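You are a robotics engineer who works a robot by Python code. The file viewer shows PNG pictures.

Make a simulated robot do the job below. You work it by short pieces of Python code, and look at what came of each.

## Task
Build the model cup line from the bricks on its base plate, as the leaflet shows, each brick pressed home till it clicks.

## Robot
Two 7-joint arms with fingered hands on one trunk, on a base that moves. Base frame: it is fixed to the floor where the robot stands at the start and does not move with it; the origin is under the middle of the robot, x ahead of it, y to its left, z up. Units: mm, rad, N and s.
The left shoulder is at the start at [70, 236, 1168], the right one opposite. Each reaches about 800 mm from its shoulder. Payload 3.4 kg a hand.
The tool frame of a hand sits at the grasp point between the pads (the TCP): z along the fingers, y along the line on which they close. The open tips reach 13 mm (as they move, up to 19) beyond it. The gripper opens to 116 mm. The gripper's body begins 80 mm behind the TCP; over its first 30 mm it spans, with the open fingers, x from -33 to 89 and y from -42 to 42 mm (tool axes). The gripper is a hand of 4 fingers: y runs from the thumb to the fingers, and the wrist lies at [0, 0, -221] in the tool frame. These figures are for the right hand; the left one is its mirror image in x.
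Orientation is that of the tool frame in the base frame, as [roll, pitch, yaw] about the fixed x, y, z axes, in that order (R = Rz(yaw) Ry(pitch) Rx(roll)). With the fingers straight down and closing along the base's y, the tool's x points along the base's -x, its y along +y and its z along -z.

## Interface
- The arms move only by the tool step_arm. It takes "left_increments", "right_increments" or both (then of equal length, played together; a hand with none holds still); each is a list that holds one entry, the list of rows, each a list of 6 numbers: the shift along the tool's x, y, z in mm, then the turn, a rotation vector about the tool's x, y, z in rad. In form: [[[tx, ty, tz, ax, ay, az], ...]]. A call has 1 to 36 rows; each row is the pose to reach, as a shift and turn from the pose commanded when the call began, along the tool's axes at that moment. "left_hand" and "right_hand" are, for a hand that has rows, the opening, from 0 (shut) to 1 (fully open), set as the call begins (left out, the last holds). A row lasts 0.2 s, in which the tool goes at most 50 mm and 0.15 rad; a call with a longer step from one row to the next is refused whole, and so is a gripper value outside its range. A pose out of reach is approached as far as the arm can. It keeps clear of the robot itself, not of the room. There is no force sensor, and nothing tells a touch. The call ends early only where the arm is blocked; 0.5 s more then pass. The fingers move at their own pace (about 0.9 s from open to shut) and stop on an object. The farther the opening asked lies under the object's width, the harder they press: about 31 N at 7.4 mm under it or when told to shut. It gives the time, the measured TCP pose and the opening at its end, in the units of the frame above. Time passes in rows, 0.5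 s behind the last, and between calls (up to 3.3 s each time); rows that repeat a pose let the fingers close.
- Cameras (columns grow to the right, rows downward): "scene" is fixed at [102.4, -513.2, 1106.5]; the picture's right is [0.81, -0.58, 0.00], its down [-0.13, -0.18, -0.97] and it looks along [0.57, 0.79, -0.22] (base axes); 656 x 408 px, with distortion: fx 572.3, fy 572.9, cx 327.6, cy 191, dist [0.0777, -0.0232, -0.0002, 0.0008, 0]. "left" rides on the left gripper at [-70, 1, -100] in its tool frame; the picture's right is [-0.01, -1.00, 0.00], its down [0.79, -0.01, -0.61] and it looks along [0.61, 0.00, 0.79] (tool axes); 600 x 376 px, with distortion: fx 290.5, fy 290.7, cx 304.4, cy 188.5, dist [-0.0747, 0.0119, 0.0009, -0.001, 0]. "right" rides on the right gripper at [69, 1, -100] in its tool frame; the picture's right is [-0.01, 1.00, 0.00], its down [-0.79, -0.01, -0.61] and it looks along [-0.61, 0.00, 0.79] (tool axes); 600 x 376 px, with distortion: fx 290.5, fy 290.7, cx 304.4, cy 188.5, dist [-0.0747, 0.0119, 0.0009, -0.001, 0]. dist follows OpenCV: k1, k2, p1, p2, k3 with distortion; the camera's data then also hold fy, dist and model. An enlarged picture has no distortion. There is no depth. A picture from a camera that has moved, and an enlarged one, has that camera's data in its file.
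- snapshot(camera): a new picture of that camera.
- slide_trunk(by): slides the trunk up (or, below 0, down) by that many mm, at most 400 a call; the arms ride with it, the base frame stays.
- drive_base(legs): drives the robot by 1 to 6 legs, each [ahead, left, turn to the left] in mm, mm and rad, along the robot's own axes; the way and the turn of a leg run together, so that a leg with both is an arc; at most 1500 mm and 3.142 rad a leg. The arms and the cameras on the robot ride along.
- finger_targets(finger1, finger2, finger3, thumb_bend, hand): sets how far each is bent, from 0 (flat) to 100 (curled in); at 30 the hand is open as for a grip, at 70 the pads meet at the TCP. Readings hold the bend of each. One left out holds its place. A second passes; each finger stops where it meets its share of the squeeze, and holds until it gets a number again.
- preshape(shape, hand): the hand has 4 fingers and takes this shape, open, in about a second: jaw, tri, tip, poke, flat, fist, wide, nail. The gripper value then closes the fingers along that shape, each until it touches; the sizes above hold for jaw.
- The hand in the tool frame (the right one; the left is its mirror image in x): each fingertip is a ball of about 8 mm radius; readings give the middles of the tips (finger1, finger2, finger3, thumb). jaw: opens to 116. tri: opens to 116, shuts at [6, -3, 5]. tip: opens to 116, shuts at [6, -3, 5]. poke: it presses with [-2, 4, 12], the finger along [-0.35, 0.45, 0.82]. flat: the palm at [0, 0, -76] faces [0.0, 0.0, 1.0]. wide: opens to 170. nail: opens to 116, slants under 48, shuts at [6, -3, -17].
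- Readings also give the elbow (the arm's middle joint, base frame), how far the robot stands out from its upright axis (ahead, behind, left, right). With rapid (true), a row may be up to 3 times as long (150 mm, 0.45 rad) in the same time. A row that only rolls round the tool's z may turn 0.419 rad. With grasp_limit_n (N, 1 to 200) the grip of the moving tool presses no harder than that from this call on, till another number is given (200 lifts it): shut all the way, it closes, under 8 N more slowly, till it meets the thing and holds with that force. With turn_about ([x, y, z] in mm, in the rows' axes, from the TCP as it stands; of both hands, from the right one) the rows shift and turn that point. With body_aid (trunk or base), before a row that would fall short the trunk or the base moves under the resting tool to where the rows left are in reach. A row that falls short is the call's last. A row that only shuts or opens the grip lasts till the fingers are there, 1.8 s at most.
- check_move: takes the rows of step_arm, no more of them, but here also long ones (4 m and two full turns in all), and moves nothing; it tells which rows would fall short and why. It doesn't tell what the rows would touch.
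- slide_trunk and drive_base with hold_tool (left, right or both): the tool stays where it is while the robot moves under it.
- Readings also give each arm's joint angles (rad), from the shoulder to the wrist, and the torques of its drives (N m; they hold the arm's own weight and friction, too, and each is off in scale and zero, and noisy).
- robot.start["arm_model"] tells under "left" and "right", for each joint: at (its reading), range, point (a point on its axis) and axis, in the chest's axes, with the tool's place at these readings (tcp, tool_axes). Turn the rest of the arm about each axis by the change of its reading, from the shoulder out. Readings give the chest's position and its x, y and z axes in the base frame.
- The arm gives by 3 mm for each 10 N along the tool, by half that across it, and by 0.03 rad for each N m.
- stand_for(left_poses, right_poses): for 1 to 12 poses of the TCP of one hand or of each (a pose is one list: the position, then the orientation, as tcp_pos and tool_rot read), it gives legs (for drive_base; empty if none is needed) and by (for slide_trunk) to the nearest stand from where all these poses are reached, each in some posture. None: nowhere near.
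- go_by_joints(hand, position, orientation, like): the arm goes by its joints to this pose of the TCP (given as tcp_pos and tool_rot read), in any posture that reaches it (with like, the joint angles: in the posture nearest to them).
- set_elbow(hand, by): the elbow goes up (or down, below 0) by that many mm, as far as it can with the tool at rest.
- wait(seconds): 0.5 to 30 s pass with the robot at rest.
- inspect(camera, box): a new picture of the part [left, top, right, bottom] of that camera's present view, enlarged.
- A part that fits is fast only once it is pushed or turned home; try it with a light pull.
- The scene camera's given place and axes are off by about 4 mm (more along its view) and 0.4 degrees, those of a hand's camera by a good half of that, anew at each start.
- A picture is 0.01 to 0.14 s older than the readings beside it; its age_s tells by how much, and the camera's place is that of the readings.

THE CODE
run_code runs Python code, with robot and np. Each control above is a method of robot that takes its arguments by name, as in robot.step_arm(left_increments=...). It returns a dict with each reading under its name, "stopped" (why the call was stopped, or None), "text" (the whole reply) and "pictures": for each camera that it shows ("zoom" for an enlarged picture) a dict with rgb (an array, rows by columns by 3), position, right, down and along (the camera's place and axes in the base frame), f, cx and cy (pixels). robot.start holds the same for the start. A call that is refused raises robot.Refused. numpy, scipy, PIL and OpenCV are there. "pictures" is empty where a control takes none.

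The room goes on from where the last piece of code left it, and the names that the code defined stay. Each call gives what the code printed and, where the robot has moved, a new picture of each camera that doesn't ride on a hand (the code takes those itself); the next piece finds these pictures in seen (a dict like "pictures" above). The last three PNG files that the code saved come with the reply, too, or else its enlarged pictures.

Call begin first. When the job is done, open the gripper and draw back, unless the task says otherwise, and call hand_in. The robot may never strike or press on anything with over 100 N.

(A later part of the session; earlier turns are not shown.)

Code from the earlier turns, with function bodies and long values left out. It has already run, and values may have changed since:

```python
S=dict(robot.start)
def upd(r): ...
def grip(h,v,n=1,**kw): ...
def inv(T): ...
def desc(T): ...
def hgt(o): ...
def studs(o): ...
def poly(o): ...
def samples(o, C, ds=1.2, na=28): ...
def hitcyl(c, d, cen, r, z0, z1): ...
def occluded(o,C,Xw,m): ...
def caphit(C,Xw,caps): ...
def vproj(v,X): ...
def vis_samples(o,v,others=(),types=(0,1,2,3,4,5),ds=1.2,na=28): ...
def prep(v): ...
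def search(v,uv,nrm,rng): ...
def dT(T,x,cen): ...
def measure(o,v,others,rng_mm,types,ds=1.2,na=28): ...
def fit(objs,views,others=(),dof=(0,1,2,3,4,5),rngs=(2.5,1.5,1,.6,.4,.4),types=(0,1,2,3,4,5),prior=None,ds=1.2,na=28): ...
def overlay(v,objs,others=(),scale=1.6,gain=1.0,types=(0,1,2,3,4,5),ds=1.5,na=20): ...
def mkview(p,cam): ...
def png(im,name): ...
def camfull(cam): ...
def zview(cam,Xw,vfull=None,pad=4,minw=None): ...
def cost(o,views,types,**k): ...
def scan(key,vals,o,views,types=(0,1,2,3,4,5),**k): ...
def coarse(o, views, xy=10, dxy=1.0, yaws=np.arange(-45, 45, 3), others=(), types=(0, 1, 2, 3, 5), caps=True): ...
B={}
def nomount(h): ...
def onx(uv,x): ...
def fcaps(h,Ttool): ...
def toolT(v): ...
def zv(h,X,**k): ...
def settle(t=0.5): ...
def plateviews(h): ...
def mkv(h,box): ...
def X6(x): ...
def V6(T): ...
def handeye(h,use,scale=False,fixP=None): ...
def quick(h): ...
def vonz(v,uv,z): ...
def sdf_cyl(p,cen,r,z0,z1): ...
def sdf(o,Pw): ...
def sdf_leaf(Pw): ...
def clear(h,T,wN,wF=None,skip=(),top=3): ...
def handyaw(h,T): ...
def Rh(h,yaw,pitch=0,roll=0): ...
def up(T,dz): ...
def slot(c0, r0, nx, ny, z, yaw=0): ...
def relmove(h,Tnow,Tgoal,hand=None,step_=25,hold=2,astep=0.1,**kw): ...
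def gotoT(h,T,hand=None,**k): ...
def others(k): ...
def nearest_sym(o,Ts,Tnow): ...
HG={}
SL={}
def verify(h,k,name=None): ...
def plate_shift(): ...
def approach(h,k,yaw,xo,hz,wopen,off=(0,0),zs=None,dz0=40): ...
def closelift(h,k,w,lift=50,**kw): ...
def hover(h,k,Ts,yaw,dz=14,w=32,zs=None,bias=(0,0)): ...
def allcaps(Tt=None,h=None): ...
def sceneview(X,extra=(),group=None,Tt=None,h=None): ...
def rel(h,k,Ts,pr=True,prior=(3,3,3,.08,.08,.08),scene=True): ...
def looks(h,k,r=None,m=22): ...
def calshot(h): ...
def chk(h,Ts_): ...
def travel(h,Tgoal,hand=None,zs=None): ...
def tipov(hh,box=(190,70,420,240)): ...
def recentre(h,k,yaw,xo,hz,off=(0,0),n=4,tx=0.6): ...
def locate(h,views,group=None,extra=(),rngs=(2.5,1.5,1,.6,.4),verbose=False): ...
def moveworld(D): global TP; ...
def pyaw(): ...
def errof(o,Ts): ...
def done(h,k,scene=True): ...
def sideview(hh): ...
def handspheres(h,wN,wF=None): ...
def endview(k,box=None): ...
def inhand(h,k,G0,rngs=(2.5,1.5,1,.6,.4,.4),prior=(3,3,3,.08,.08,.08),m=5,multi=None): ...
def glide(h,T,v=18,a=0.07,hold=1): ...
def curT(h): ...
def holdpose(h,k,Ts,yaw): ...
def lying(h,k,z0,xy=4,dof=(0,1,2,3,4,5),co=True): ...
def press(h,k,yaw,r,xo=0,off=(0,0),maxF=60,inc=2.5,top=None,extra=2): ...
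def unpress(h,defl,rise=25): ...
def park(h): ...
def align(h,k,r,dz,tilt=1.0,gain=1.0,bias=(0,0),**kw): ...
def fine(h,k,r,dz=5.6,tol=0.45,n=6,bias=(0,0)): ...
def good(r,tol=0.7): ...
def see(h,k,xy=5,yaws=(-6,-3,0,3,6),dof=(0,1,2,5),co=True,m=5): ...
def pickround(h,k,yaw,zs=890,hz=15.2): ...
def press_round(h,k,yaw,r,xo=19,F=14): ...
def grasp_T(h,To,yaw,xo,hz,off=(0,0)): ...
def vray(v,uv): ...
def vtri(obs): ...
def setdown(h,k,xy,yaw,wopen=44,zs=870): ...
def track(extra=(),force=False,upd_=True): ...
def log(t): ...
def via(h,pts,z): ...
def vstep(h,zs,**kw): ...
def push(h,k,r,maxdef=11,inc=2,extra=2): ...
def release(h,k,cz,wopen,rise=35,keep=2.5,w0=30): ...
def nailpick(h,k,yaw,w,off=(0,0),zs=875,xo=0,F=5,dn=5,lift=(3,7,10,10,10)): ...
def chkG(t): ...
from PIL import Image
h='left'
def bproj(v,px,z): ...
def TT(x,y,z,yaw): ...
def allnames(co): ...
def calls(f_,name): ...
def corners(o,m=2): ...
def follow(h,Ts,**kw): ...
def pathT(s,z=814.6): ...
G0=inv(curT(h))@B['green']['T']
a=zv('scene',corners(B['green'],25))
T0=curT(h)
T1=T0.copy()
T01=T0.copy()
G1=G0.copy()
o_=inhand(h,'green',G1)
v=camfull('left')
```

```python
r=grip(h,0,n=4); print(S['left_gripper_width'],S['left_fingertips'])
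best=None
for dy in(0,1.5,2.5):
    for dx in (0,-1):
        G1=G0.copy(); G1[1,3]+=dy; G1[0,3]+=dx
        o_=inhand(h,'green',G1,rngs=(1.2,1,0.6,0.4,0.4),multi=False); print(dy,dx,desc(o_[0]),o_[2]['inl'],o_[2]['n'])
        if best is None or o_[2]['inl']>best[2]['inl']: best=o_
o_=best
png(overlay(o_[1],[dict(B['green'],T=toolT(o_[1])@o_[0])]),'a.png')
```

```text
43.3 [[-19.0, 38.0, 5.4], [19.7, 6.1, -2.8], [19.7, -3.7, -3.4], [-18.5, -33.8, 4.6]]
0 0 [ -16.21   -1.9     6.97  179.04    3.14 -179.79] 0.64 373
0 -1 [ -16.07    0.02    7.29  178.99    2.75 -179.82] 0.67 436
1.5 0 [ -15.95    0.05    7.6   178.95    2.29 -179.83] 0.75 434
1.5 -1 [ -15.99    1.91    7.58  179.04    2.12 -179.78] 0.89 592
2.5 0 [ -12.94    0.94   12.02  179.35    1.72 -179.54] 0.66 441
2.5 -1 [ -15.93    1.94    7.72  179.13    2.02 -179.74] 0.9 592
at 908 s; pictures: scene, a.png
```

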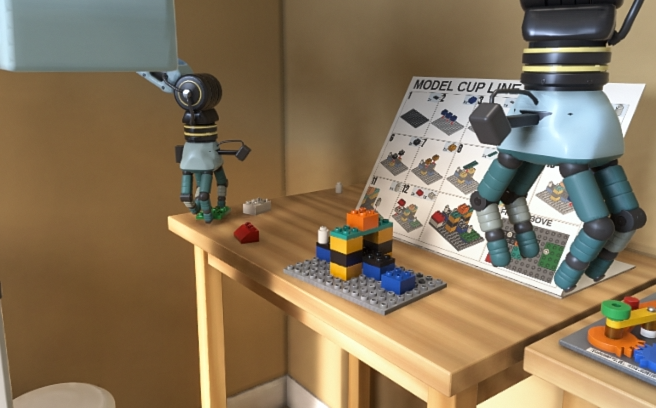

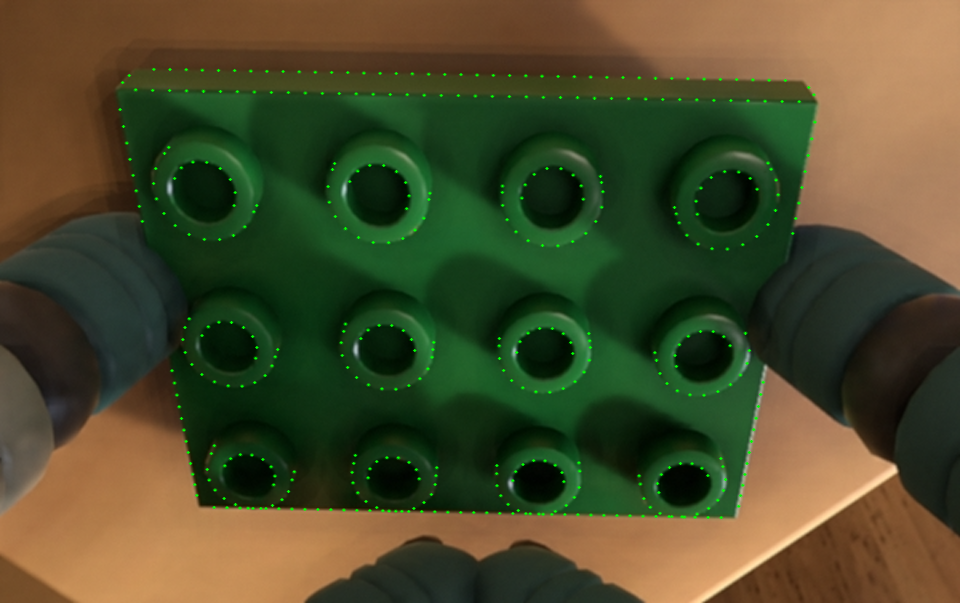

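```python
HG['green']=o_[0]; k='green'
r=robot.wait(seconds=5); upd(r)
o_=inhand(h,k,HG[k],rngs=(1.2,1,0.6,0.4,0.4),multi=False); print(desc(o_[0]),o_[2]['inl']); HG[k]=o_[0]
track()
Ts=slot(9,2,3,4,19.2)
Tt=holdpose(h,k,Ts,-82); print(desc(Tt),desc(SL[k]))
print(clear(h,Tt,56,0), clear(h,Tt,76,76))
print(chk(h,[TT(530,450,900,-200),TT(560,380,940,-140),TT(580,200,945,-90),up(Tt,110),up(Tt,14),Tt]))
```

```text
[ -15.97    1.92    7.61  179.08    2.11 -179.76] 0.89
plate moved [ 0.01 -0.04  0.04] 0.88 now [573.9   67.02 -81.88]
[588.38 -19.48 834.16 179.07  -2.11 -81.61] [584.07  -4.26 826.     0.     0.   -81.88]
[('base', 9.1), ('blueB', 10.5), ('table', 19.7)] [('base', 9.4), ('table', 19.5), ('blueB', 20.4)]
every row is in reach
at 913 s; pictures: scene, 3673_zoom.png, 3675_zoom.png
```

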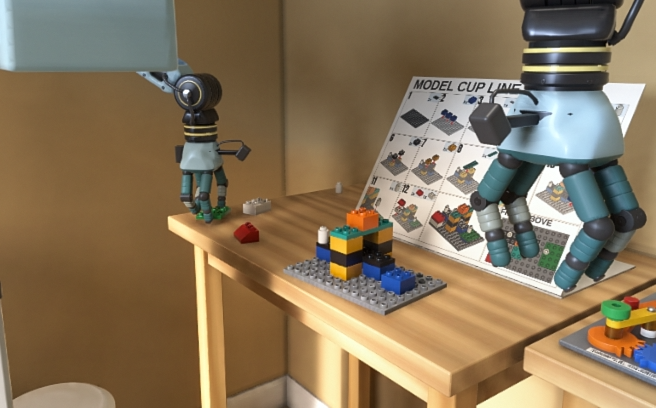

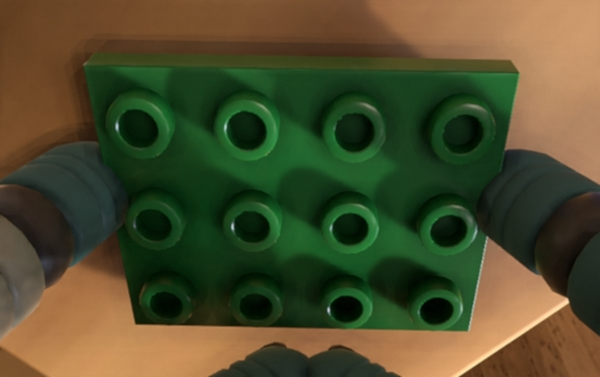

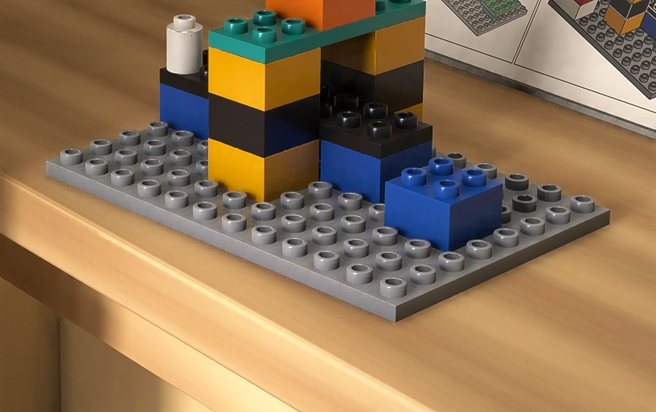

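```python
glide(h,TT(530,450,880,-215),v=15,a=0.07)
glide(h,TT(560,380,900,-140),v=15,a=0.1)
glide(h,TT(580,260,940,-90),v=18,a=0.1)
o_=inhand(h,k,HG[k],rngs=(1.2,1,0.6,0.4,0.4),multi=False); print(desc(o_[0]),o_[2]['inl'])
assert o_[2]['inl']>0.75
HG[k]=o_[0]; Tt=holdpose(h,k,Ts,-82)
glide(h,up(Tt,106),v=22)
glide(h,up(Tt,16),v=15)
r=rel(h,k,SL[k])
looks(h,k,r)
```

```text
[ -15.83    1.92    7.92  179.33    1.83 -179.66] 0.93
err [-0.96 -0.07 15.52 -0.69  0.06 -0.14] inhand [ -15.91    1.19    7.57 -179.87    2.08] mono dz 0.27 q 0.9 814 0.86 530
at 930 s; pictures: scene, a.png
```

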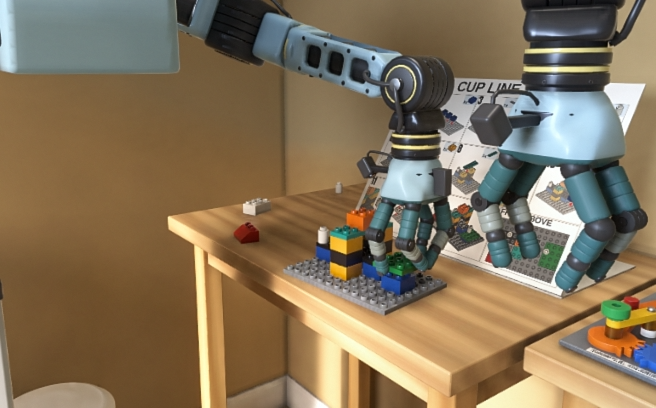

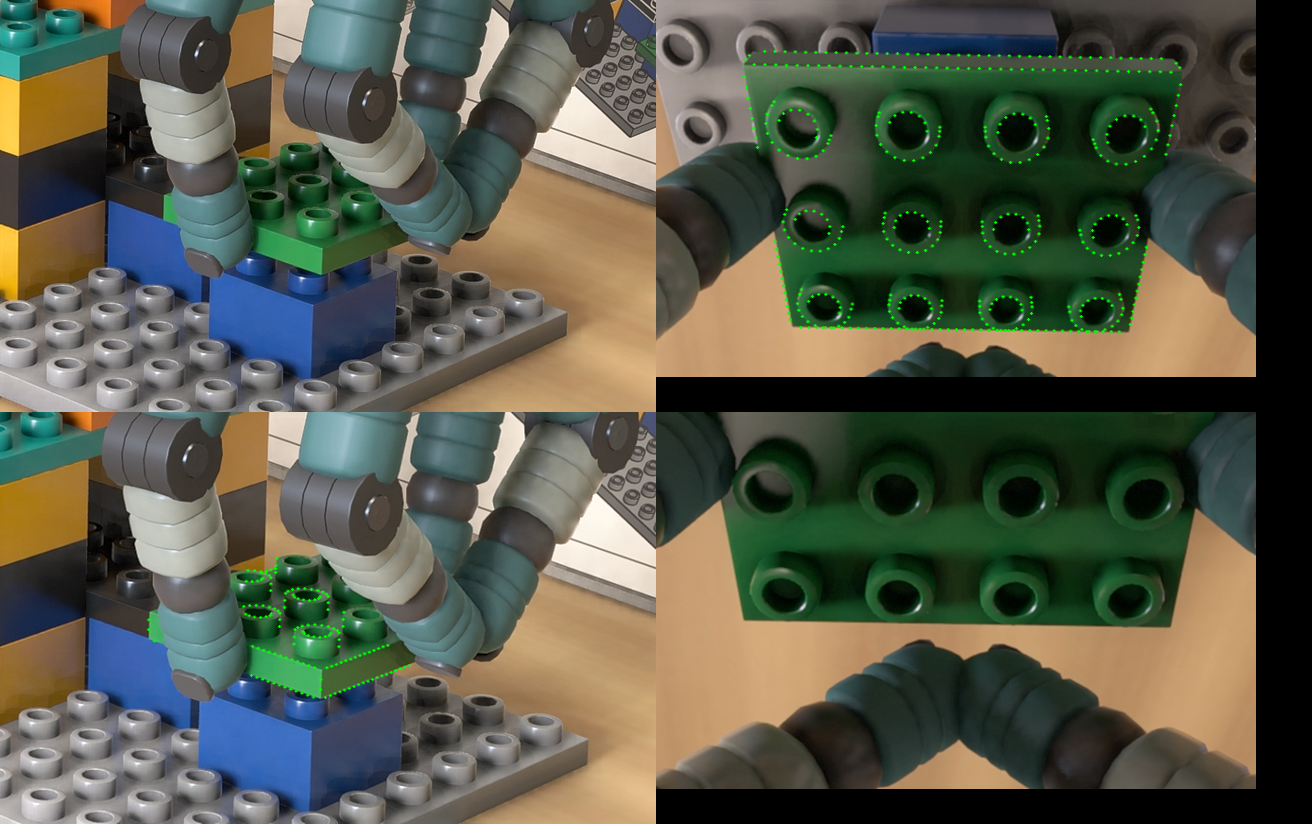

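```python
r=align(h,k,r,8)
r=fine(h,k,r)
print(good(r))
looks(h,k,r)
```

```text
Traceback (most recent call last):
  File "code131", line 3, in <module>
    r=fine(h,k,r)
  File "code60", line 4, in fine
    if np.hypot(*(r['E'][:2]-bias))<tol and abs(r['E'][2]-dz)<1.0 and abs(r['E'][5])<.7 and i>0: break
                  ~^^^^^
KeyError: 'E'
at 931 s; pictures: scene
```

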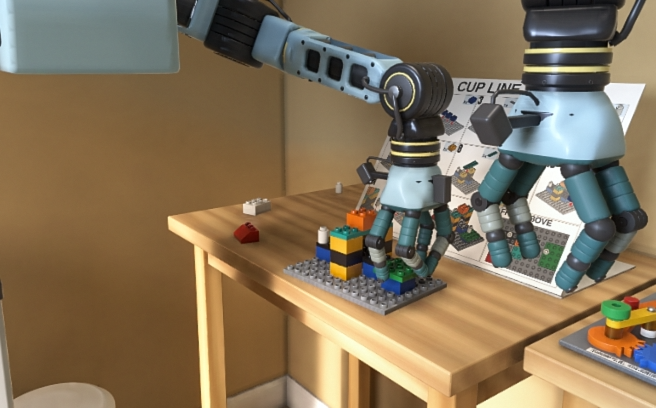

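```python
r=rel(h,k,SL[k])
r=fine(h,k,r)
print(good(r))
looks(h,k,r)
```

```text
err [ 2.44 -0.37  7.65  0.    0.36 -0.33] inhand [ -15.94    1.19    7.57 -179.99    2.16] mono dz 0.29 q 0.82 764 0.62 366
err [-2.27  0.43  5.54 -0.07  0.14  0.37] inhand [-15.86   1.16   7.67 180.     2.13] mono dz 0.25 q 0.91 812 0.86 485
err [-0.28  0.31  6.06  0.27 -0.14 -0.09] inhand [-15.86   1.16   7.69 179.92   2.08] mono dz 0.14 q 0.91 808 0.87 456
True
at 933 s; pictures: scene, a.png
```

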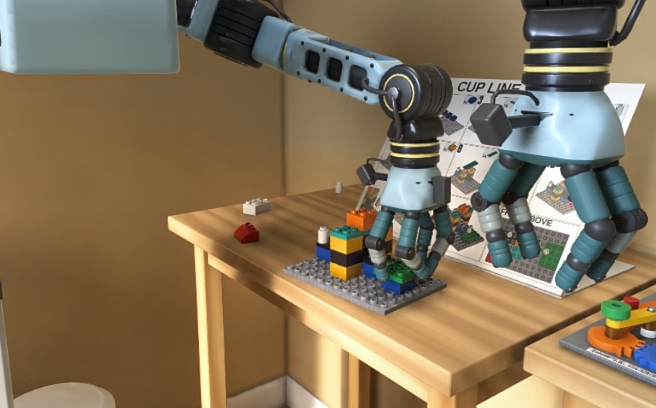

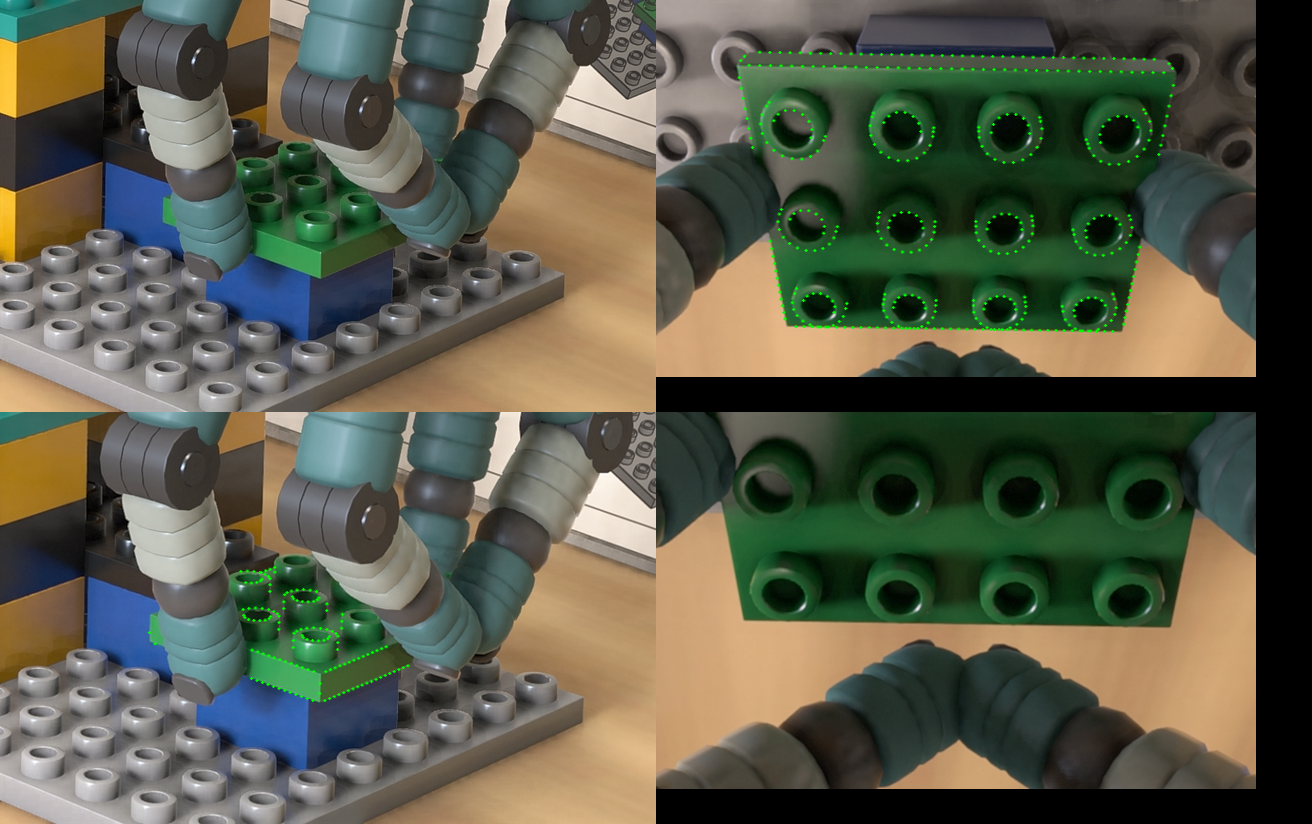

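```python
r,cz,home=push(h,k,r,maxdef=8,inc=2,extra=2)
print(cz,home)
looks(h,k,r)
```

```text
cmd 4.1 err [ 0.01  0.01  3.77  0.27  0.13 -0.07] inhand [-15.91   1.16   7.67 179.93   2.34] mono dz 0.21 q 0.9 807 0.86 444
cmd 2.1 err [-0.02  0.02  3.19  0.07  0.77 -0.05] inhand [ -15.85    1.21    7.37 -179.87    2.93] mono dz 0.15 q 0.91 812 0.87 442
cmd 0.1 err [-0.06  0.05  2.74 -0.05  1.61  0.26] inhand [ -16.2     0.95    7.01 -179.73    3.73] mono dz 0.20 q 0.91 802 0.87 430
cmd -1.9 err [-0.12  0.04  1.89 -0.18  4.13  0.27] inhand [ -16.25    1.      6.87 -179.6     6.18] mono dz 0.21 q 0.92 787 0.88 427
cmd -3.9 err [-0.23  0.04  0.69 -0.15  7.16  0.27] inhand [ -16.46    0.87    6.76 -179.56    9.12] mono dz 0.15 q 0.92 779 0.88 431
ABORT
-3.9412289603600357 False
at 939 s; pictures: scene, a.png
```

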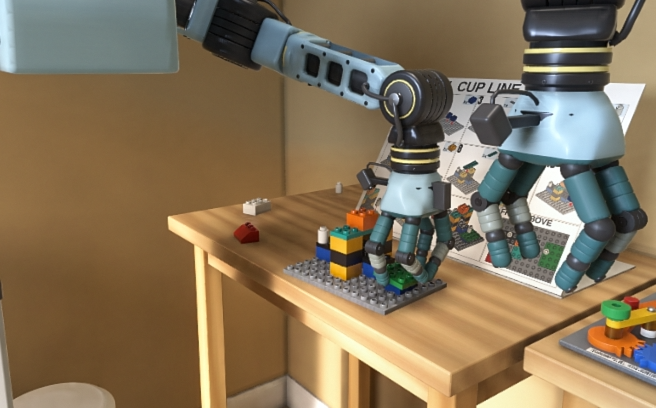

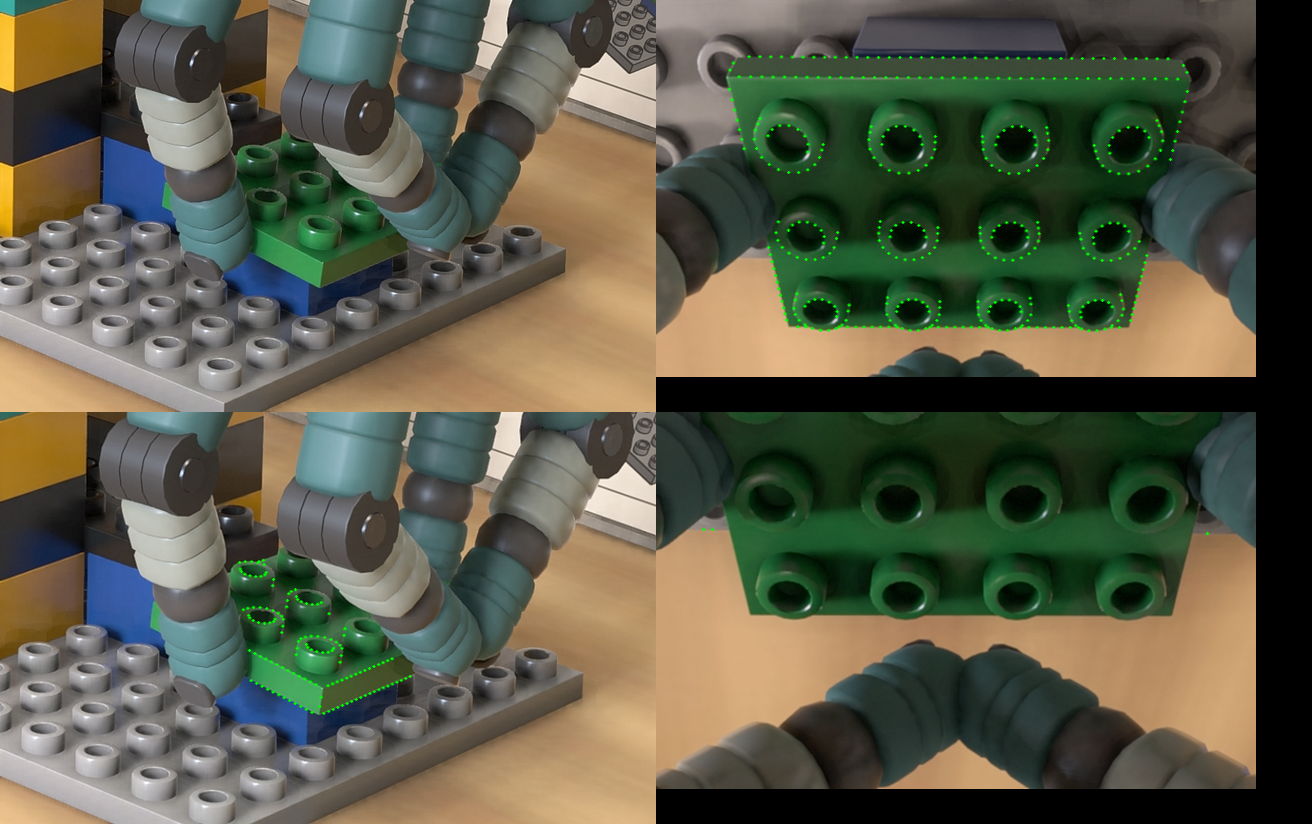

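```python
for i in range(4):
    vstep(h,[-1.5,-1.5]); cz-=1.5
    print('cmd',round(cz,1),end=' '); r=rel(h,k,SL[k])
    if abs(r['E'][4])<0.8 and r['E'][2]<0.5: break
    if abs(r['E'][4])>10 or r['E'][2]-cz>9: break
looks(h,k,r)
```

```text
cmd -5.4 err [-0.24 -0.    0.65  0.02  7.08  0.27] inhand [ -16.35    0.91    6.34 -179.66    8.99] mono dz 0.19 q 0.93 777 0.87 434
cmd -6.9 err [-0.09 -0.   -0.04 -0.12  1.92  0.27] inhand [ -16.27    1.07    5.75 -179.53    3.77] mono dz 0.26 q 0.9 785 0.86 426
cmd -8.4 err [-0.02 -0.01 -0.25 -0.13  0.4   0.3 ] inhand [ -16.43    0.97    5.47 -179.45    2.16] mono dz 0.25 q 0.9 779 0.86 425
at 942 s; pictures: scene, a.png
```

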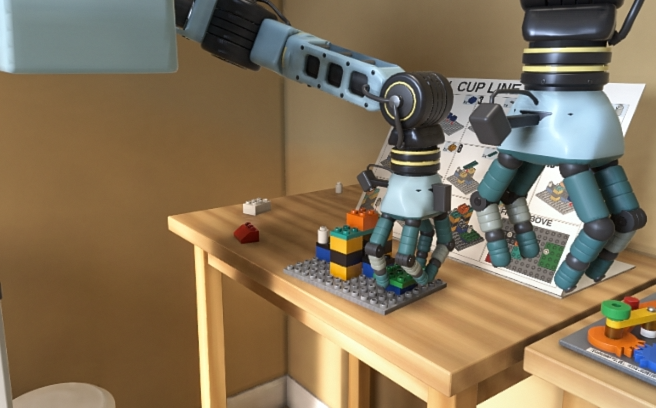

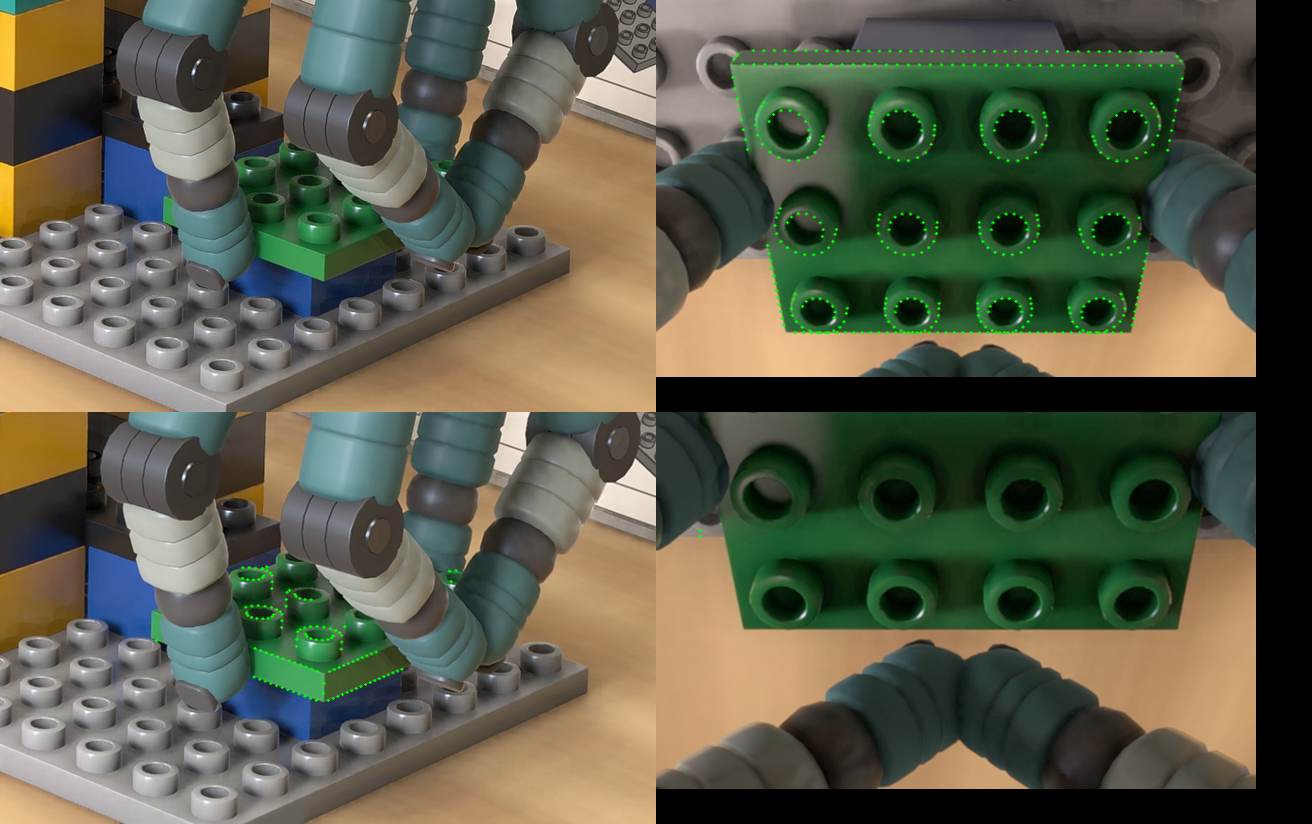

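```python
vstep(h,[-1.2,-1.2]); cz-=1.2
r=rel(h,k,SL[k])
release(h,k,cz+1.5,76,w0=62)
print(desc(curT(h)),S['left_gripper_width'])
done(h,k)
```

```text
err [-0.02  0.04 -0.27 -0.14  0.38  0.3 ] inhand [ -16.17    0.88    5.26 -179.49    2.14] mono dz 0.21 q 0.9 781 0.85 431
[ 587.5   -20.6   867.8  -179.85   -1.95  -81.65] 75.6
plate moved [-0.31  0.3   0.13] 0.85 now [574.16  67.37 -81.75]
verify left green [ 0.13 -0.02 -0.59  0.39  0.15  0.39] 0.88 606
verify scene green [-0.02 -0.01 -0.06 -0.11  0.15 -0.  ] 0.89 428
at 947 s; pictures: scene, b.png
```

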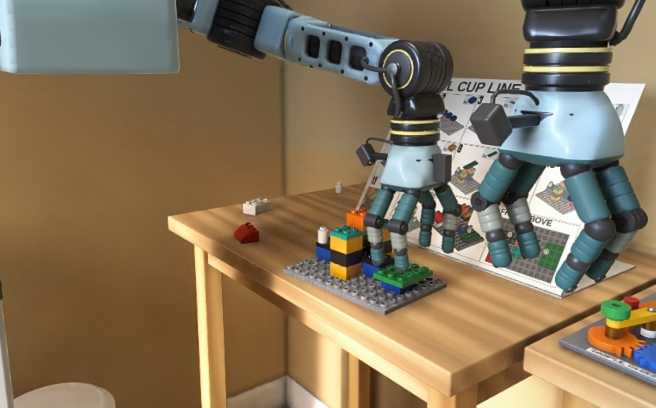

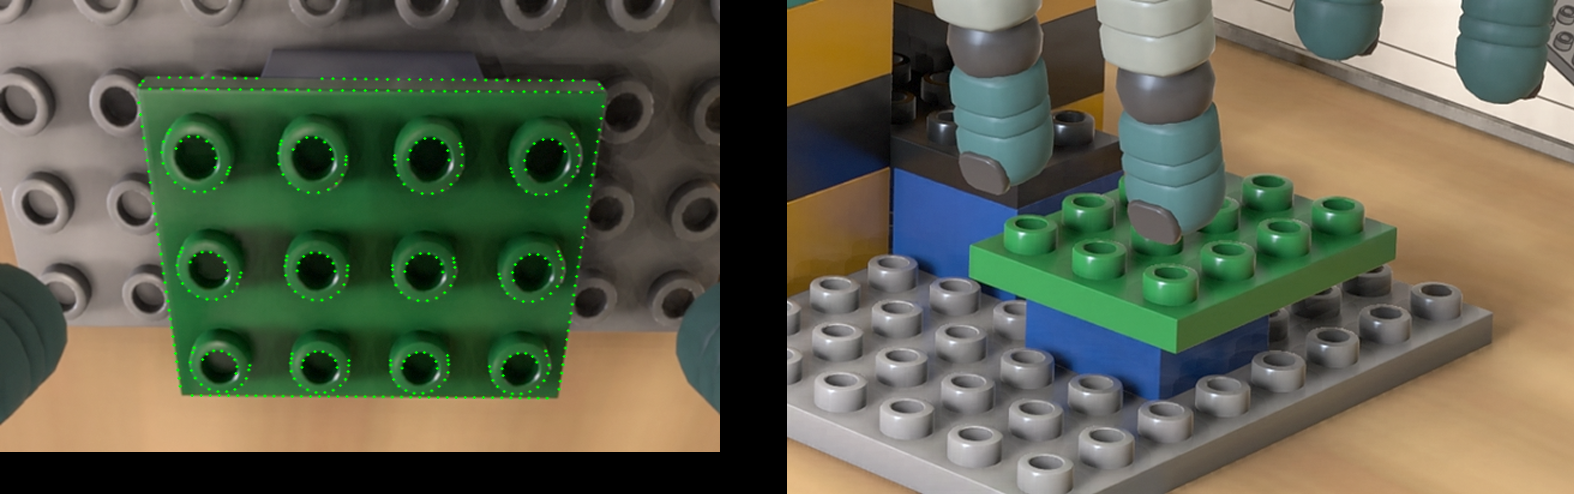

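```python
T0=curT(h); glide(h,TT(T0[0,3],T0[1,3],945,-82),v=25)
k='r3'
for yw_ in(-40,-60,-82):
    Tg=grasp_T(h,B['r3']['T'],yw_,19,15.2)
    print(yw_,chk(h,[TT(580,260,945,-82),TT(700,430,900,yw_),up(Tg,60),Tg]), clear(h,Tg,30,30,skip=('r3',)))
```

```text
-40 left hand would fall short: row 3, 4 (row 3: the arm is stretched; short by 60.0 mm and 0.209 rad; no clear posture reaches the last pose from here; it does with the base 100.0 mm ahead and 0.0 to the left and the trunk moved by -150.0; with body_aid the robot looks for a place from which the rows are in reach) [('table', 7.0), ('leaf', 163.9), ('white', 169.4)]
-60 left hand would fall short: row 3, 4 (row 3: the arm is stretched; short by 38.0 mm and 0.122 rad; no clear posture reaches the last pose from here; it does with the base 100.0 mm ahead and 0.0 to the left and the trunk moved by -150.0; with body_aid the robot looks for a place from which the rows are in reach) [('table', 7.0), ('leaf', 142.9), ('white', 149.1)]
-82 left hand would fall short: row 3, 4 (row 3: the arm is stretched; short by 38.0 mm and 0.035 rad; no clear posture reaches the last pose from here; it does with the base 100.0 mm ahead and 0.0 to the left and the trunk moved by -150.0; with body_aid the robot looks for a place from which the rows are in reach) [('table', 7.0), ('leaf', 142.9), ('white', 149.1)]
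at 948 s; pictures: scene
```

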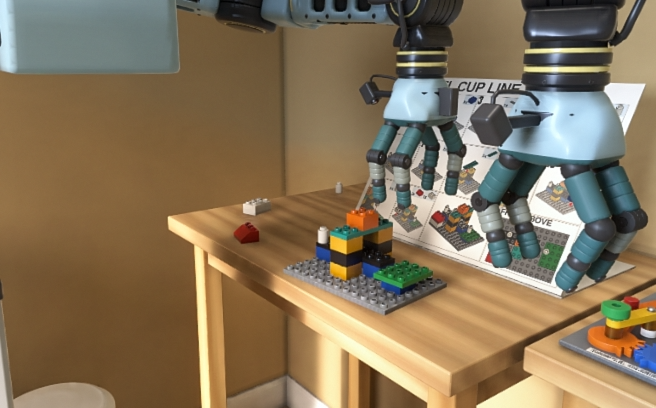

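```python
glide(h,TT(580,260,945,-82),v=30)
glide(h,TT(620,440,915,-60),v=30,a=0.1)
r=robot.drive_base(legs=[[128,0,0]]); upd(r); print(r['robot x, y, heading'],r['stopped'],desc(curT(h)))
z1=robot.inspect(camera='scene',box=[355,170,475,260])['pictures']['zoom']['rgb']
z2=robot.inspect(camera='scene',box=[478,203,590,290])['pictures']['zoom']['rgb']
Image.fromarray(z1).resize((z1.shape[1]*2,z1.shape[0]*2),Image.LANCZOS).save('a.png')
Image.fromarray(z2).resize((z2.shape[1]*2,z2.shape[0]*2),Image.LANCZOS).save('b.png')
```

```text
[326.7, 145.0, -0.003] None [748.3  438.9  915.8  179.85   0.11 -60.05]
at 956 s; pictures: scene, a.png, b.png
```

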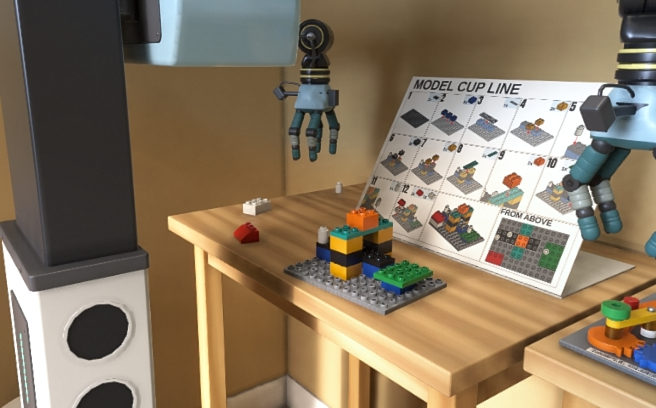

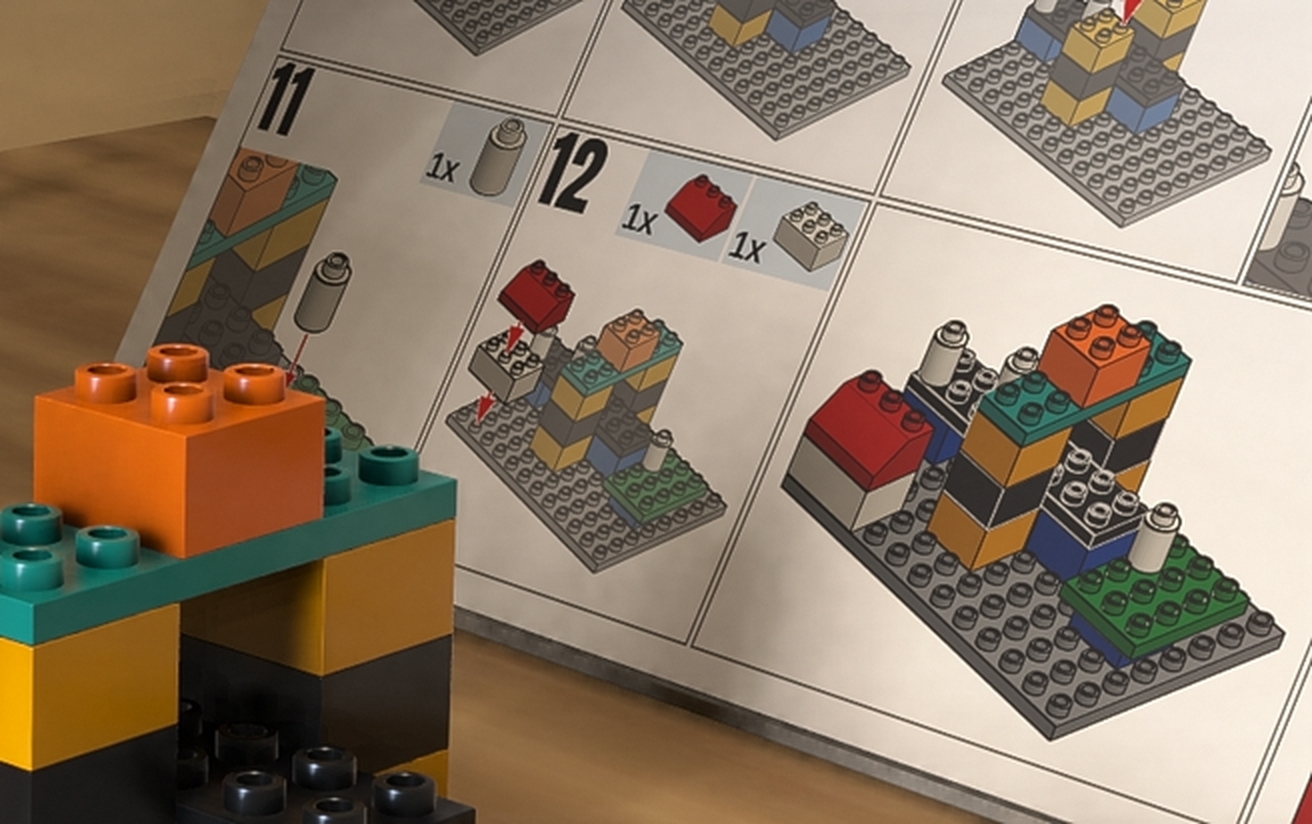

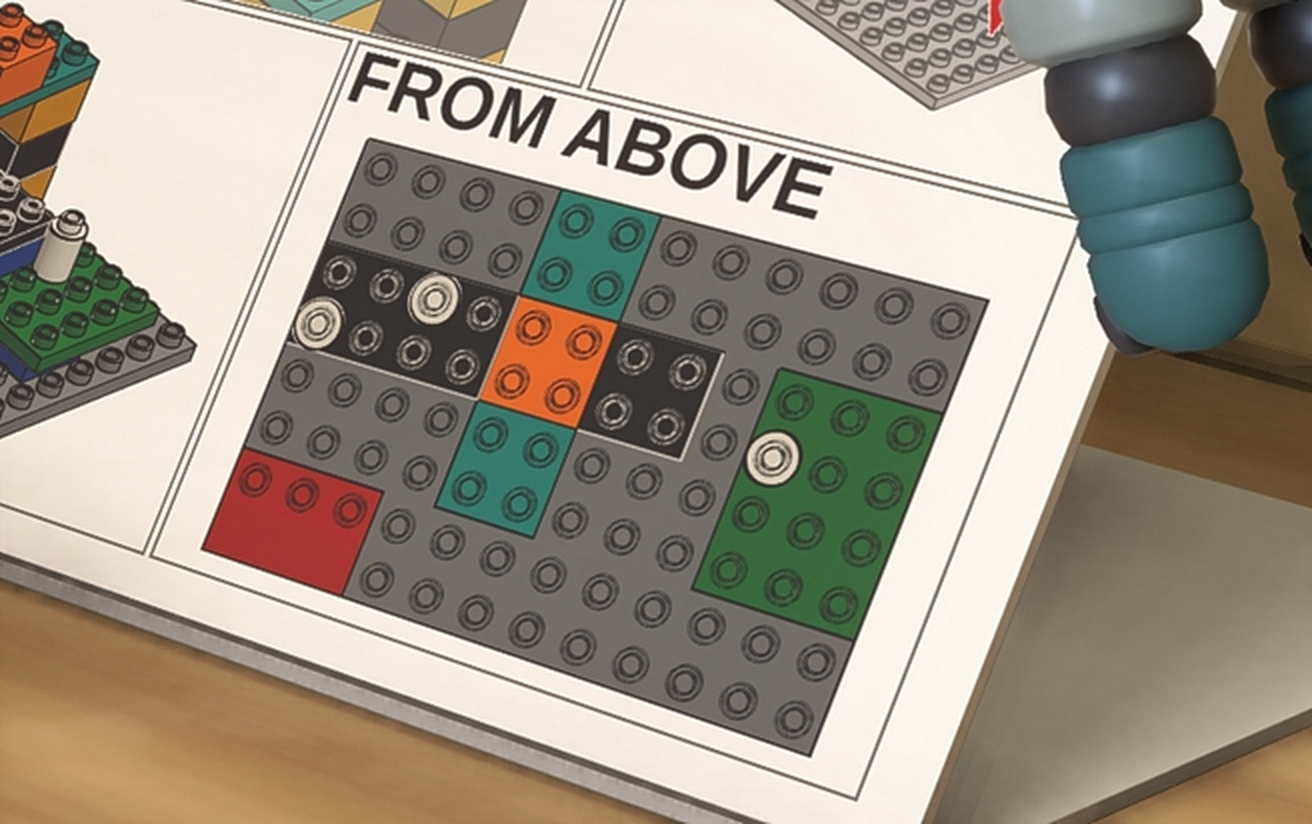

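```python
k='r3'
Tg=grasp_T(h,B['r3']['T'],-50,19,15.5)
print(chk(h,[up(Tg,70),Tg]))
r=pickround(h,k,-50,zs=890,hz=15.5)
print(desc(HG[k]),S['left_gripper_width'],S['left_fingertips'])
v=camfull('left')
Image.fromarray(v['im']).resize((1200,752)).save('b.png')
```

```text
every row is in reach
yaw -50 clear [('table', 7.3), ('leaf', 149.2), ('white', 160.9)]
seen [861.68 507.26 800.4    0.     0.   -50.  ] 0.92 93
 grasp err [ 0.65 -0.36  1.09 -0.29 -0.07  0.03] 0.9
 grasp err [-0.31 -0.09  0.75  0.17 -0.12  0.08] 0.91
 grasp err [-0.32 -0.08  0.75  0.17 -0.12  0.08] 0.89
closed [ -19.79   -0.92   19.98 -179.76    0.38    0.09] 0.94
lifted [ -19.88   -0.8    19.88 -179.71    0.49    0.09] 0.98
[ -19.88   -0.8    19.88 -179.71    0.49    0.09] 15.1 [[-18.5, 12.3, 3.7], [19.2, 6.5, -0.2], [19.2, -5.4, -0.4], [-19.2, -12.8, 2.2]]
at 965 s; pictures: scene, c.png, b.png
```

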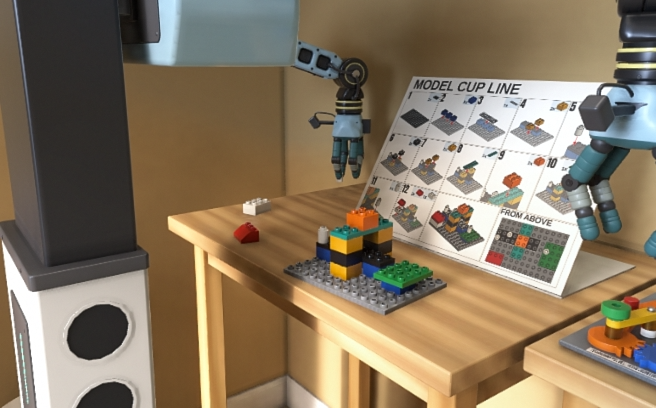

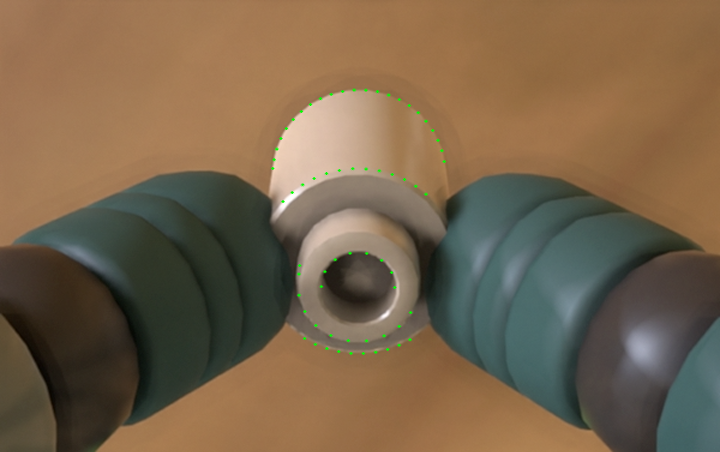

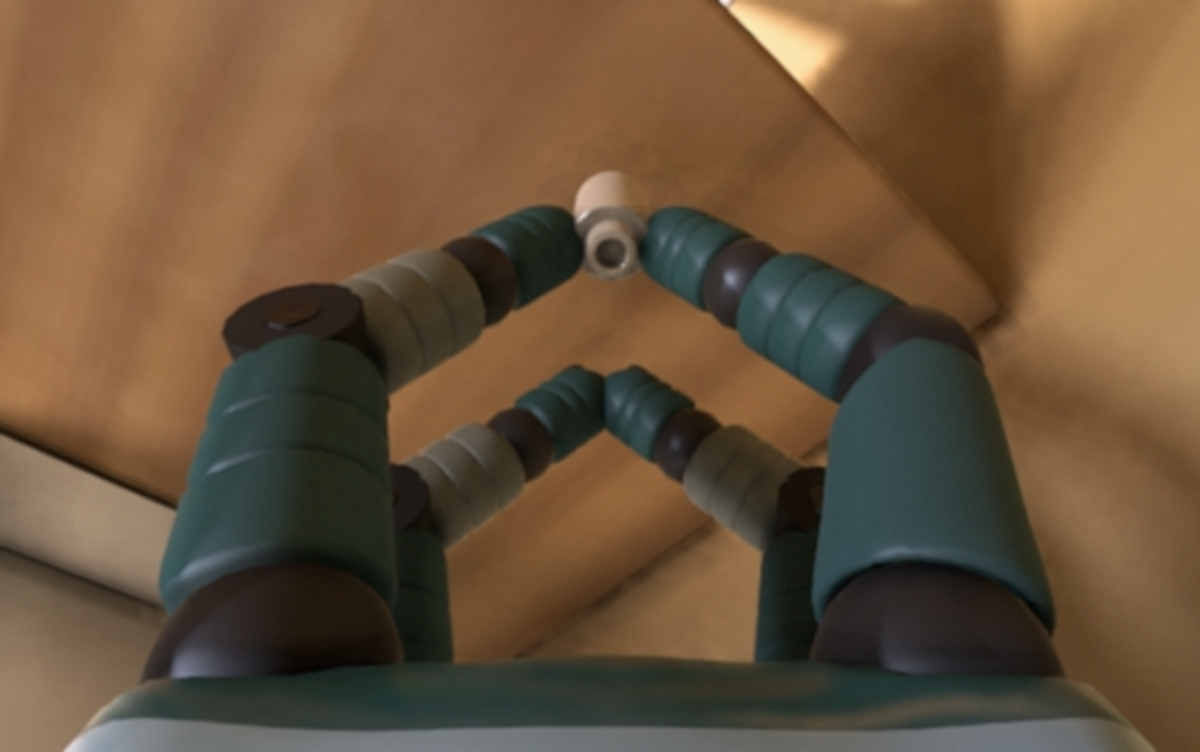

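```python
glide(h,TT(750,430,910,-70),v=25,a=0.1)
r=robot.drive_base(legs=[[-110,0,0]]); upd(r); print(r['robot x, y, heading'],r['stopped'],desc(curT(h)))
track()
Ts=slot(9,3,1,1,25.6)
Tt=holdpose(h,k,Ts,-82); print(desc(Tt),desc(SL[k]))
print(clear(h,Tt,10,0), clear(h,Tt,30,30))
print(chk(h,[TT(590,260,950,-82),up(Tt,100),up(Tt,14),Tt]))
glide(h,TT(590,260,950,-82),v=25,a=0.1)
glide(h,up(Tt,100),v=25)
glide(h,up(Tt,14),v=15)
r=rel(h,k,SL[k])
looks(h,k,r)
```

```text
[220.6, 145.7, -0.001] None [ 638.8   429.1   909.1  -179.74   -0.11  -70.07]
plate moved [ 0.02 -0.04 -0.01] 0.86 now [574.13  67.35 -81.76]
[592.17  -6.88 852.11 179.71   0.49 -82.  ] [590.07  13.07 832.4    0.     0.   -81.76]
[('green', 2.8), ('blueB', 9.3), ('blkpl', 21.4)] [('green', 2.9), ('blueB', 9.7), ('blkpl', 21.4)]
every row is in reach
err [-1.29 -1.11 15.07 -1.01 -0.   -0.  ] inhand [-20.19  -1.18  19.48 178.81   0.5 ] mono dz 0.27 q 0.94 84 0.84 1005
at 978 s; pictures: scene, a.png
```

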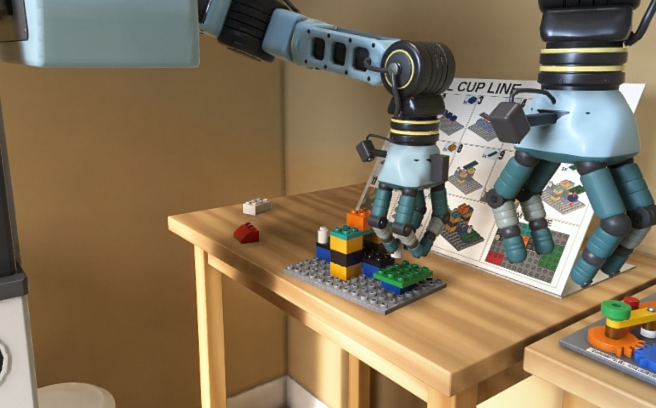

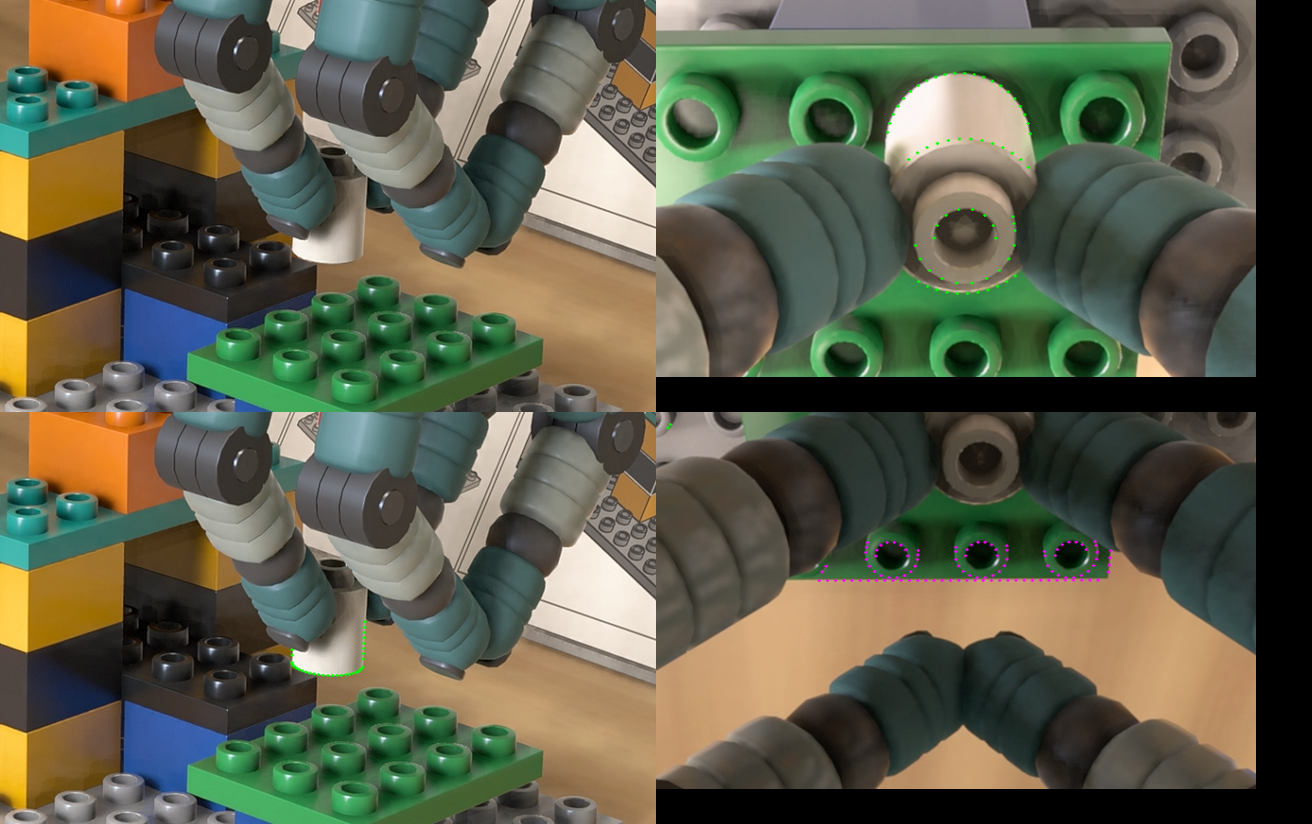

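```python
align(h,k,r,8)
r=rel(h,k,SL[k])
r=fine(h,k,r)
print(good(r))
looks(h,k,r)
```

```text
err [ 0.02 -0.45  7.65 -0.41  0.03 -0.  ] inhand [-20.2   -1.13  19.57 178.71   0.41] mono dz 0.21 q 0.9 84 0.84 954
err [-0.5   0.61  5.81 -0.09 -0.37  0.  ] inhand [-20.19  -1.14  19.56 178.74   0.44] mono dz 0.27 q 0.88 83 0.83 910
err [-0.08 -0.52  5.27  0.27  0.09 -0.  ] inhand [-20.19  -1.17  19.53 178.78   0.5 ] mono dz 0.28 q 0.93 83 0.85 919
err [-0.33  0.26  5.54  0.2   0.11 -0.  ] inhand [-20.17  -1.16  19.61 178.76   0.45] mono dz 0.13 q 0.94 84 0.82 917
True
at 981 s; pictures: scene, a.png
```

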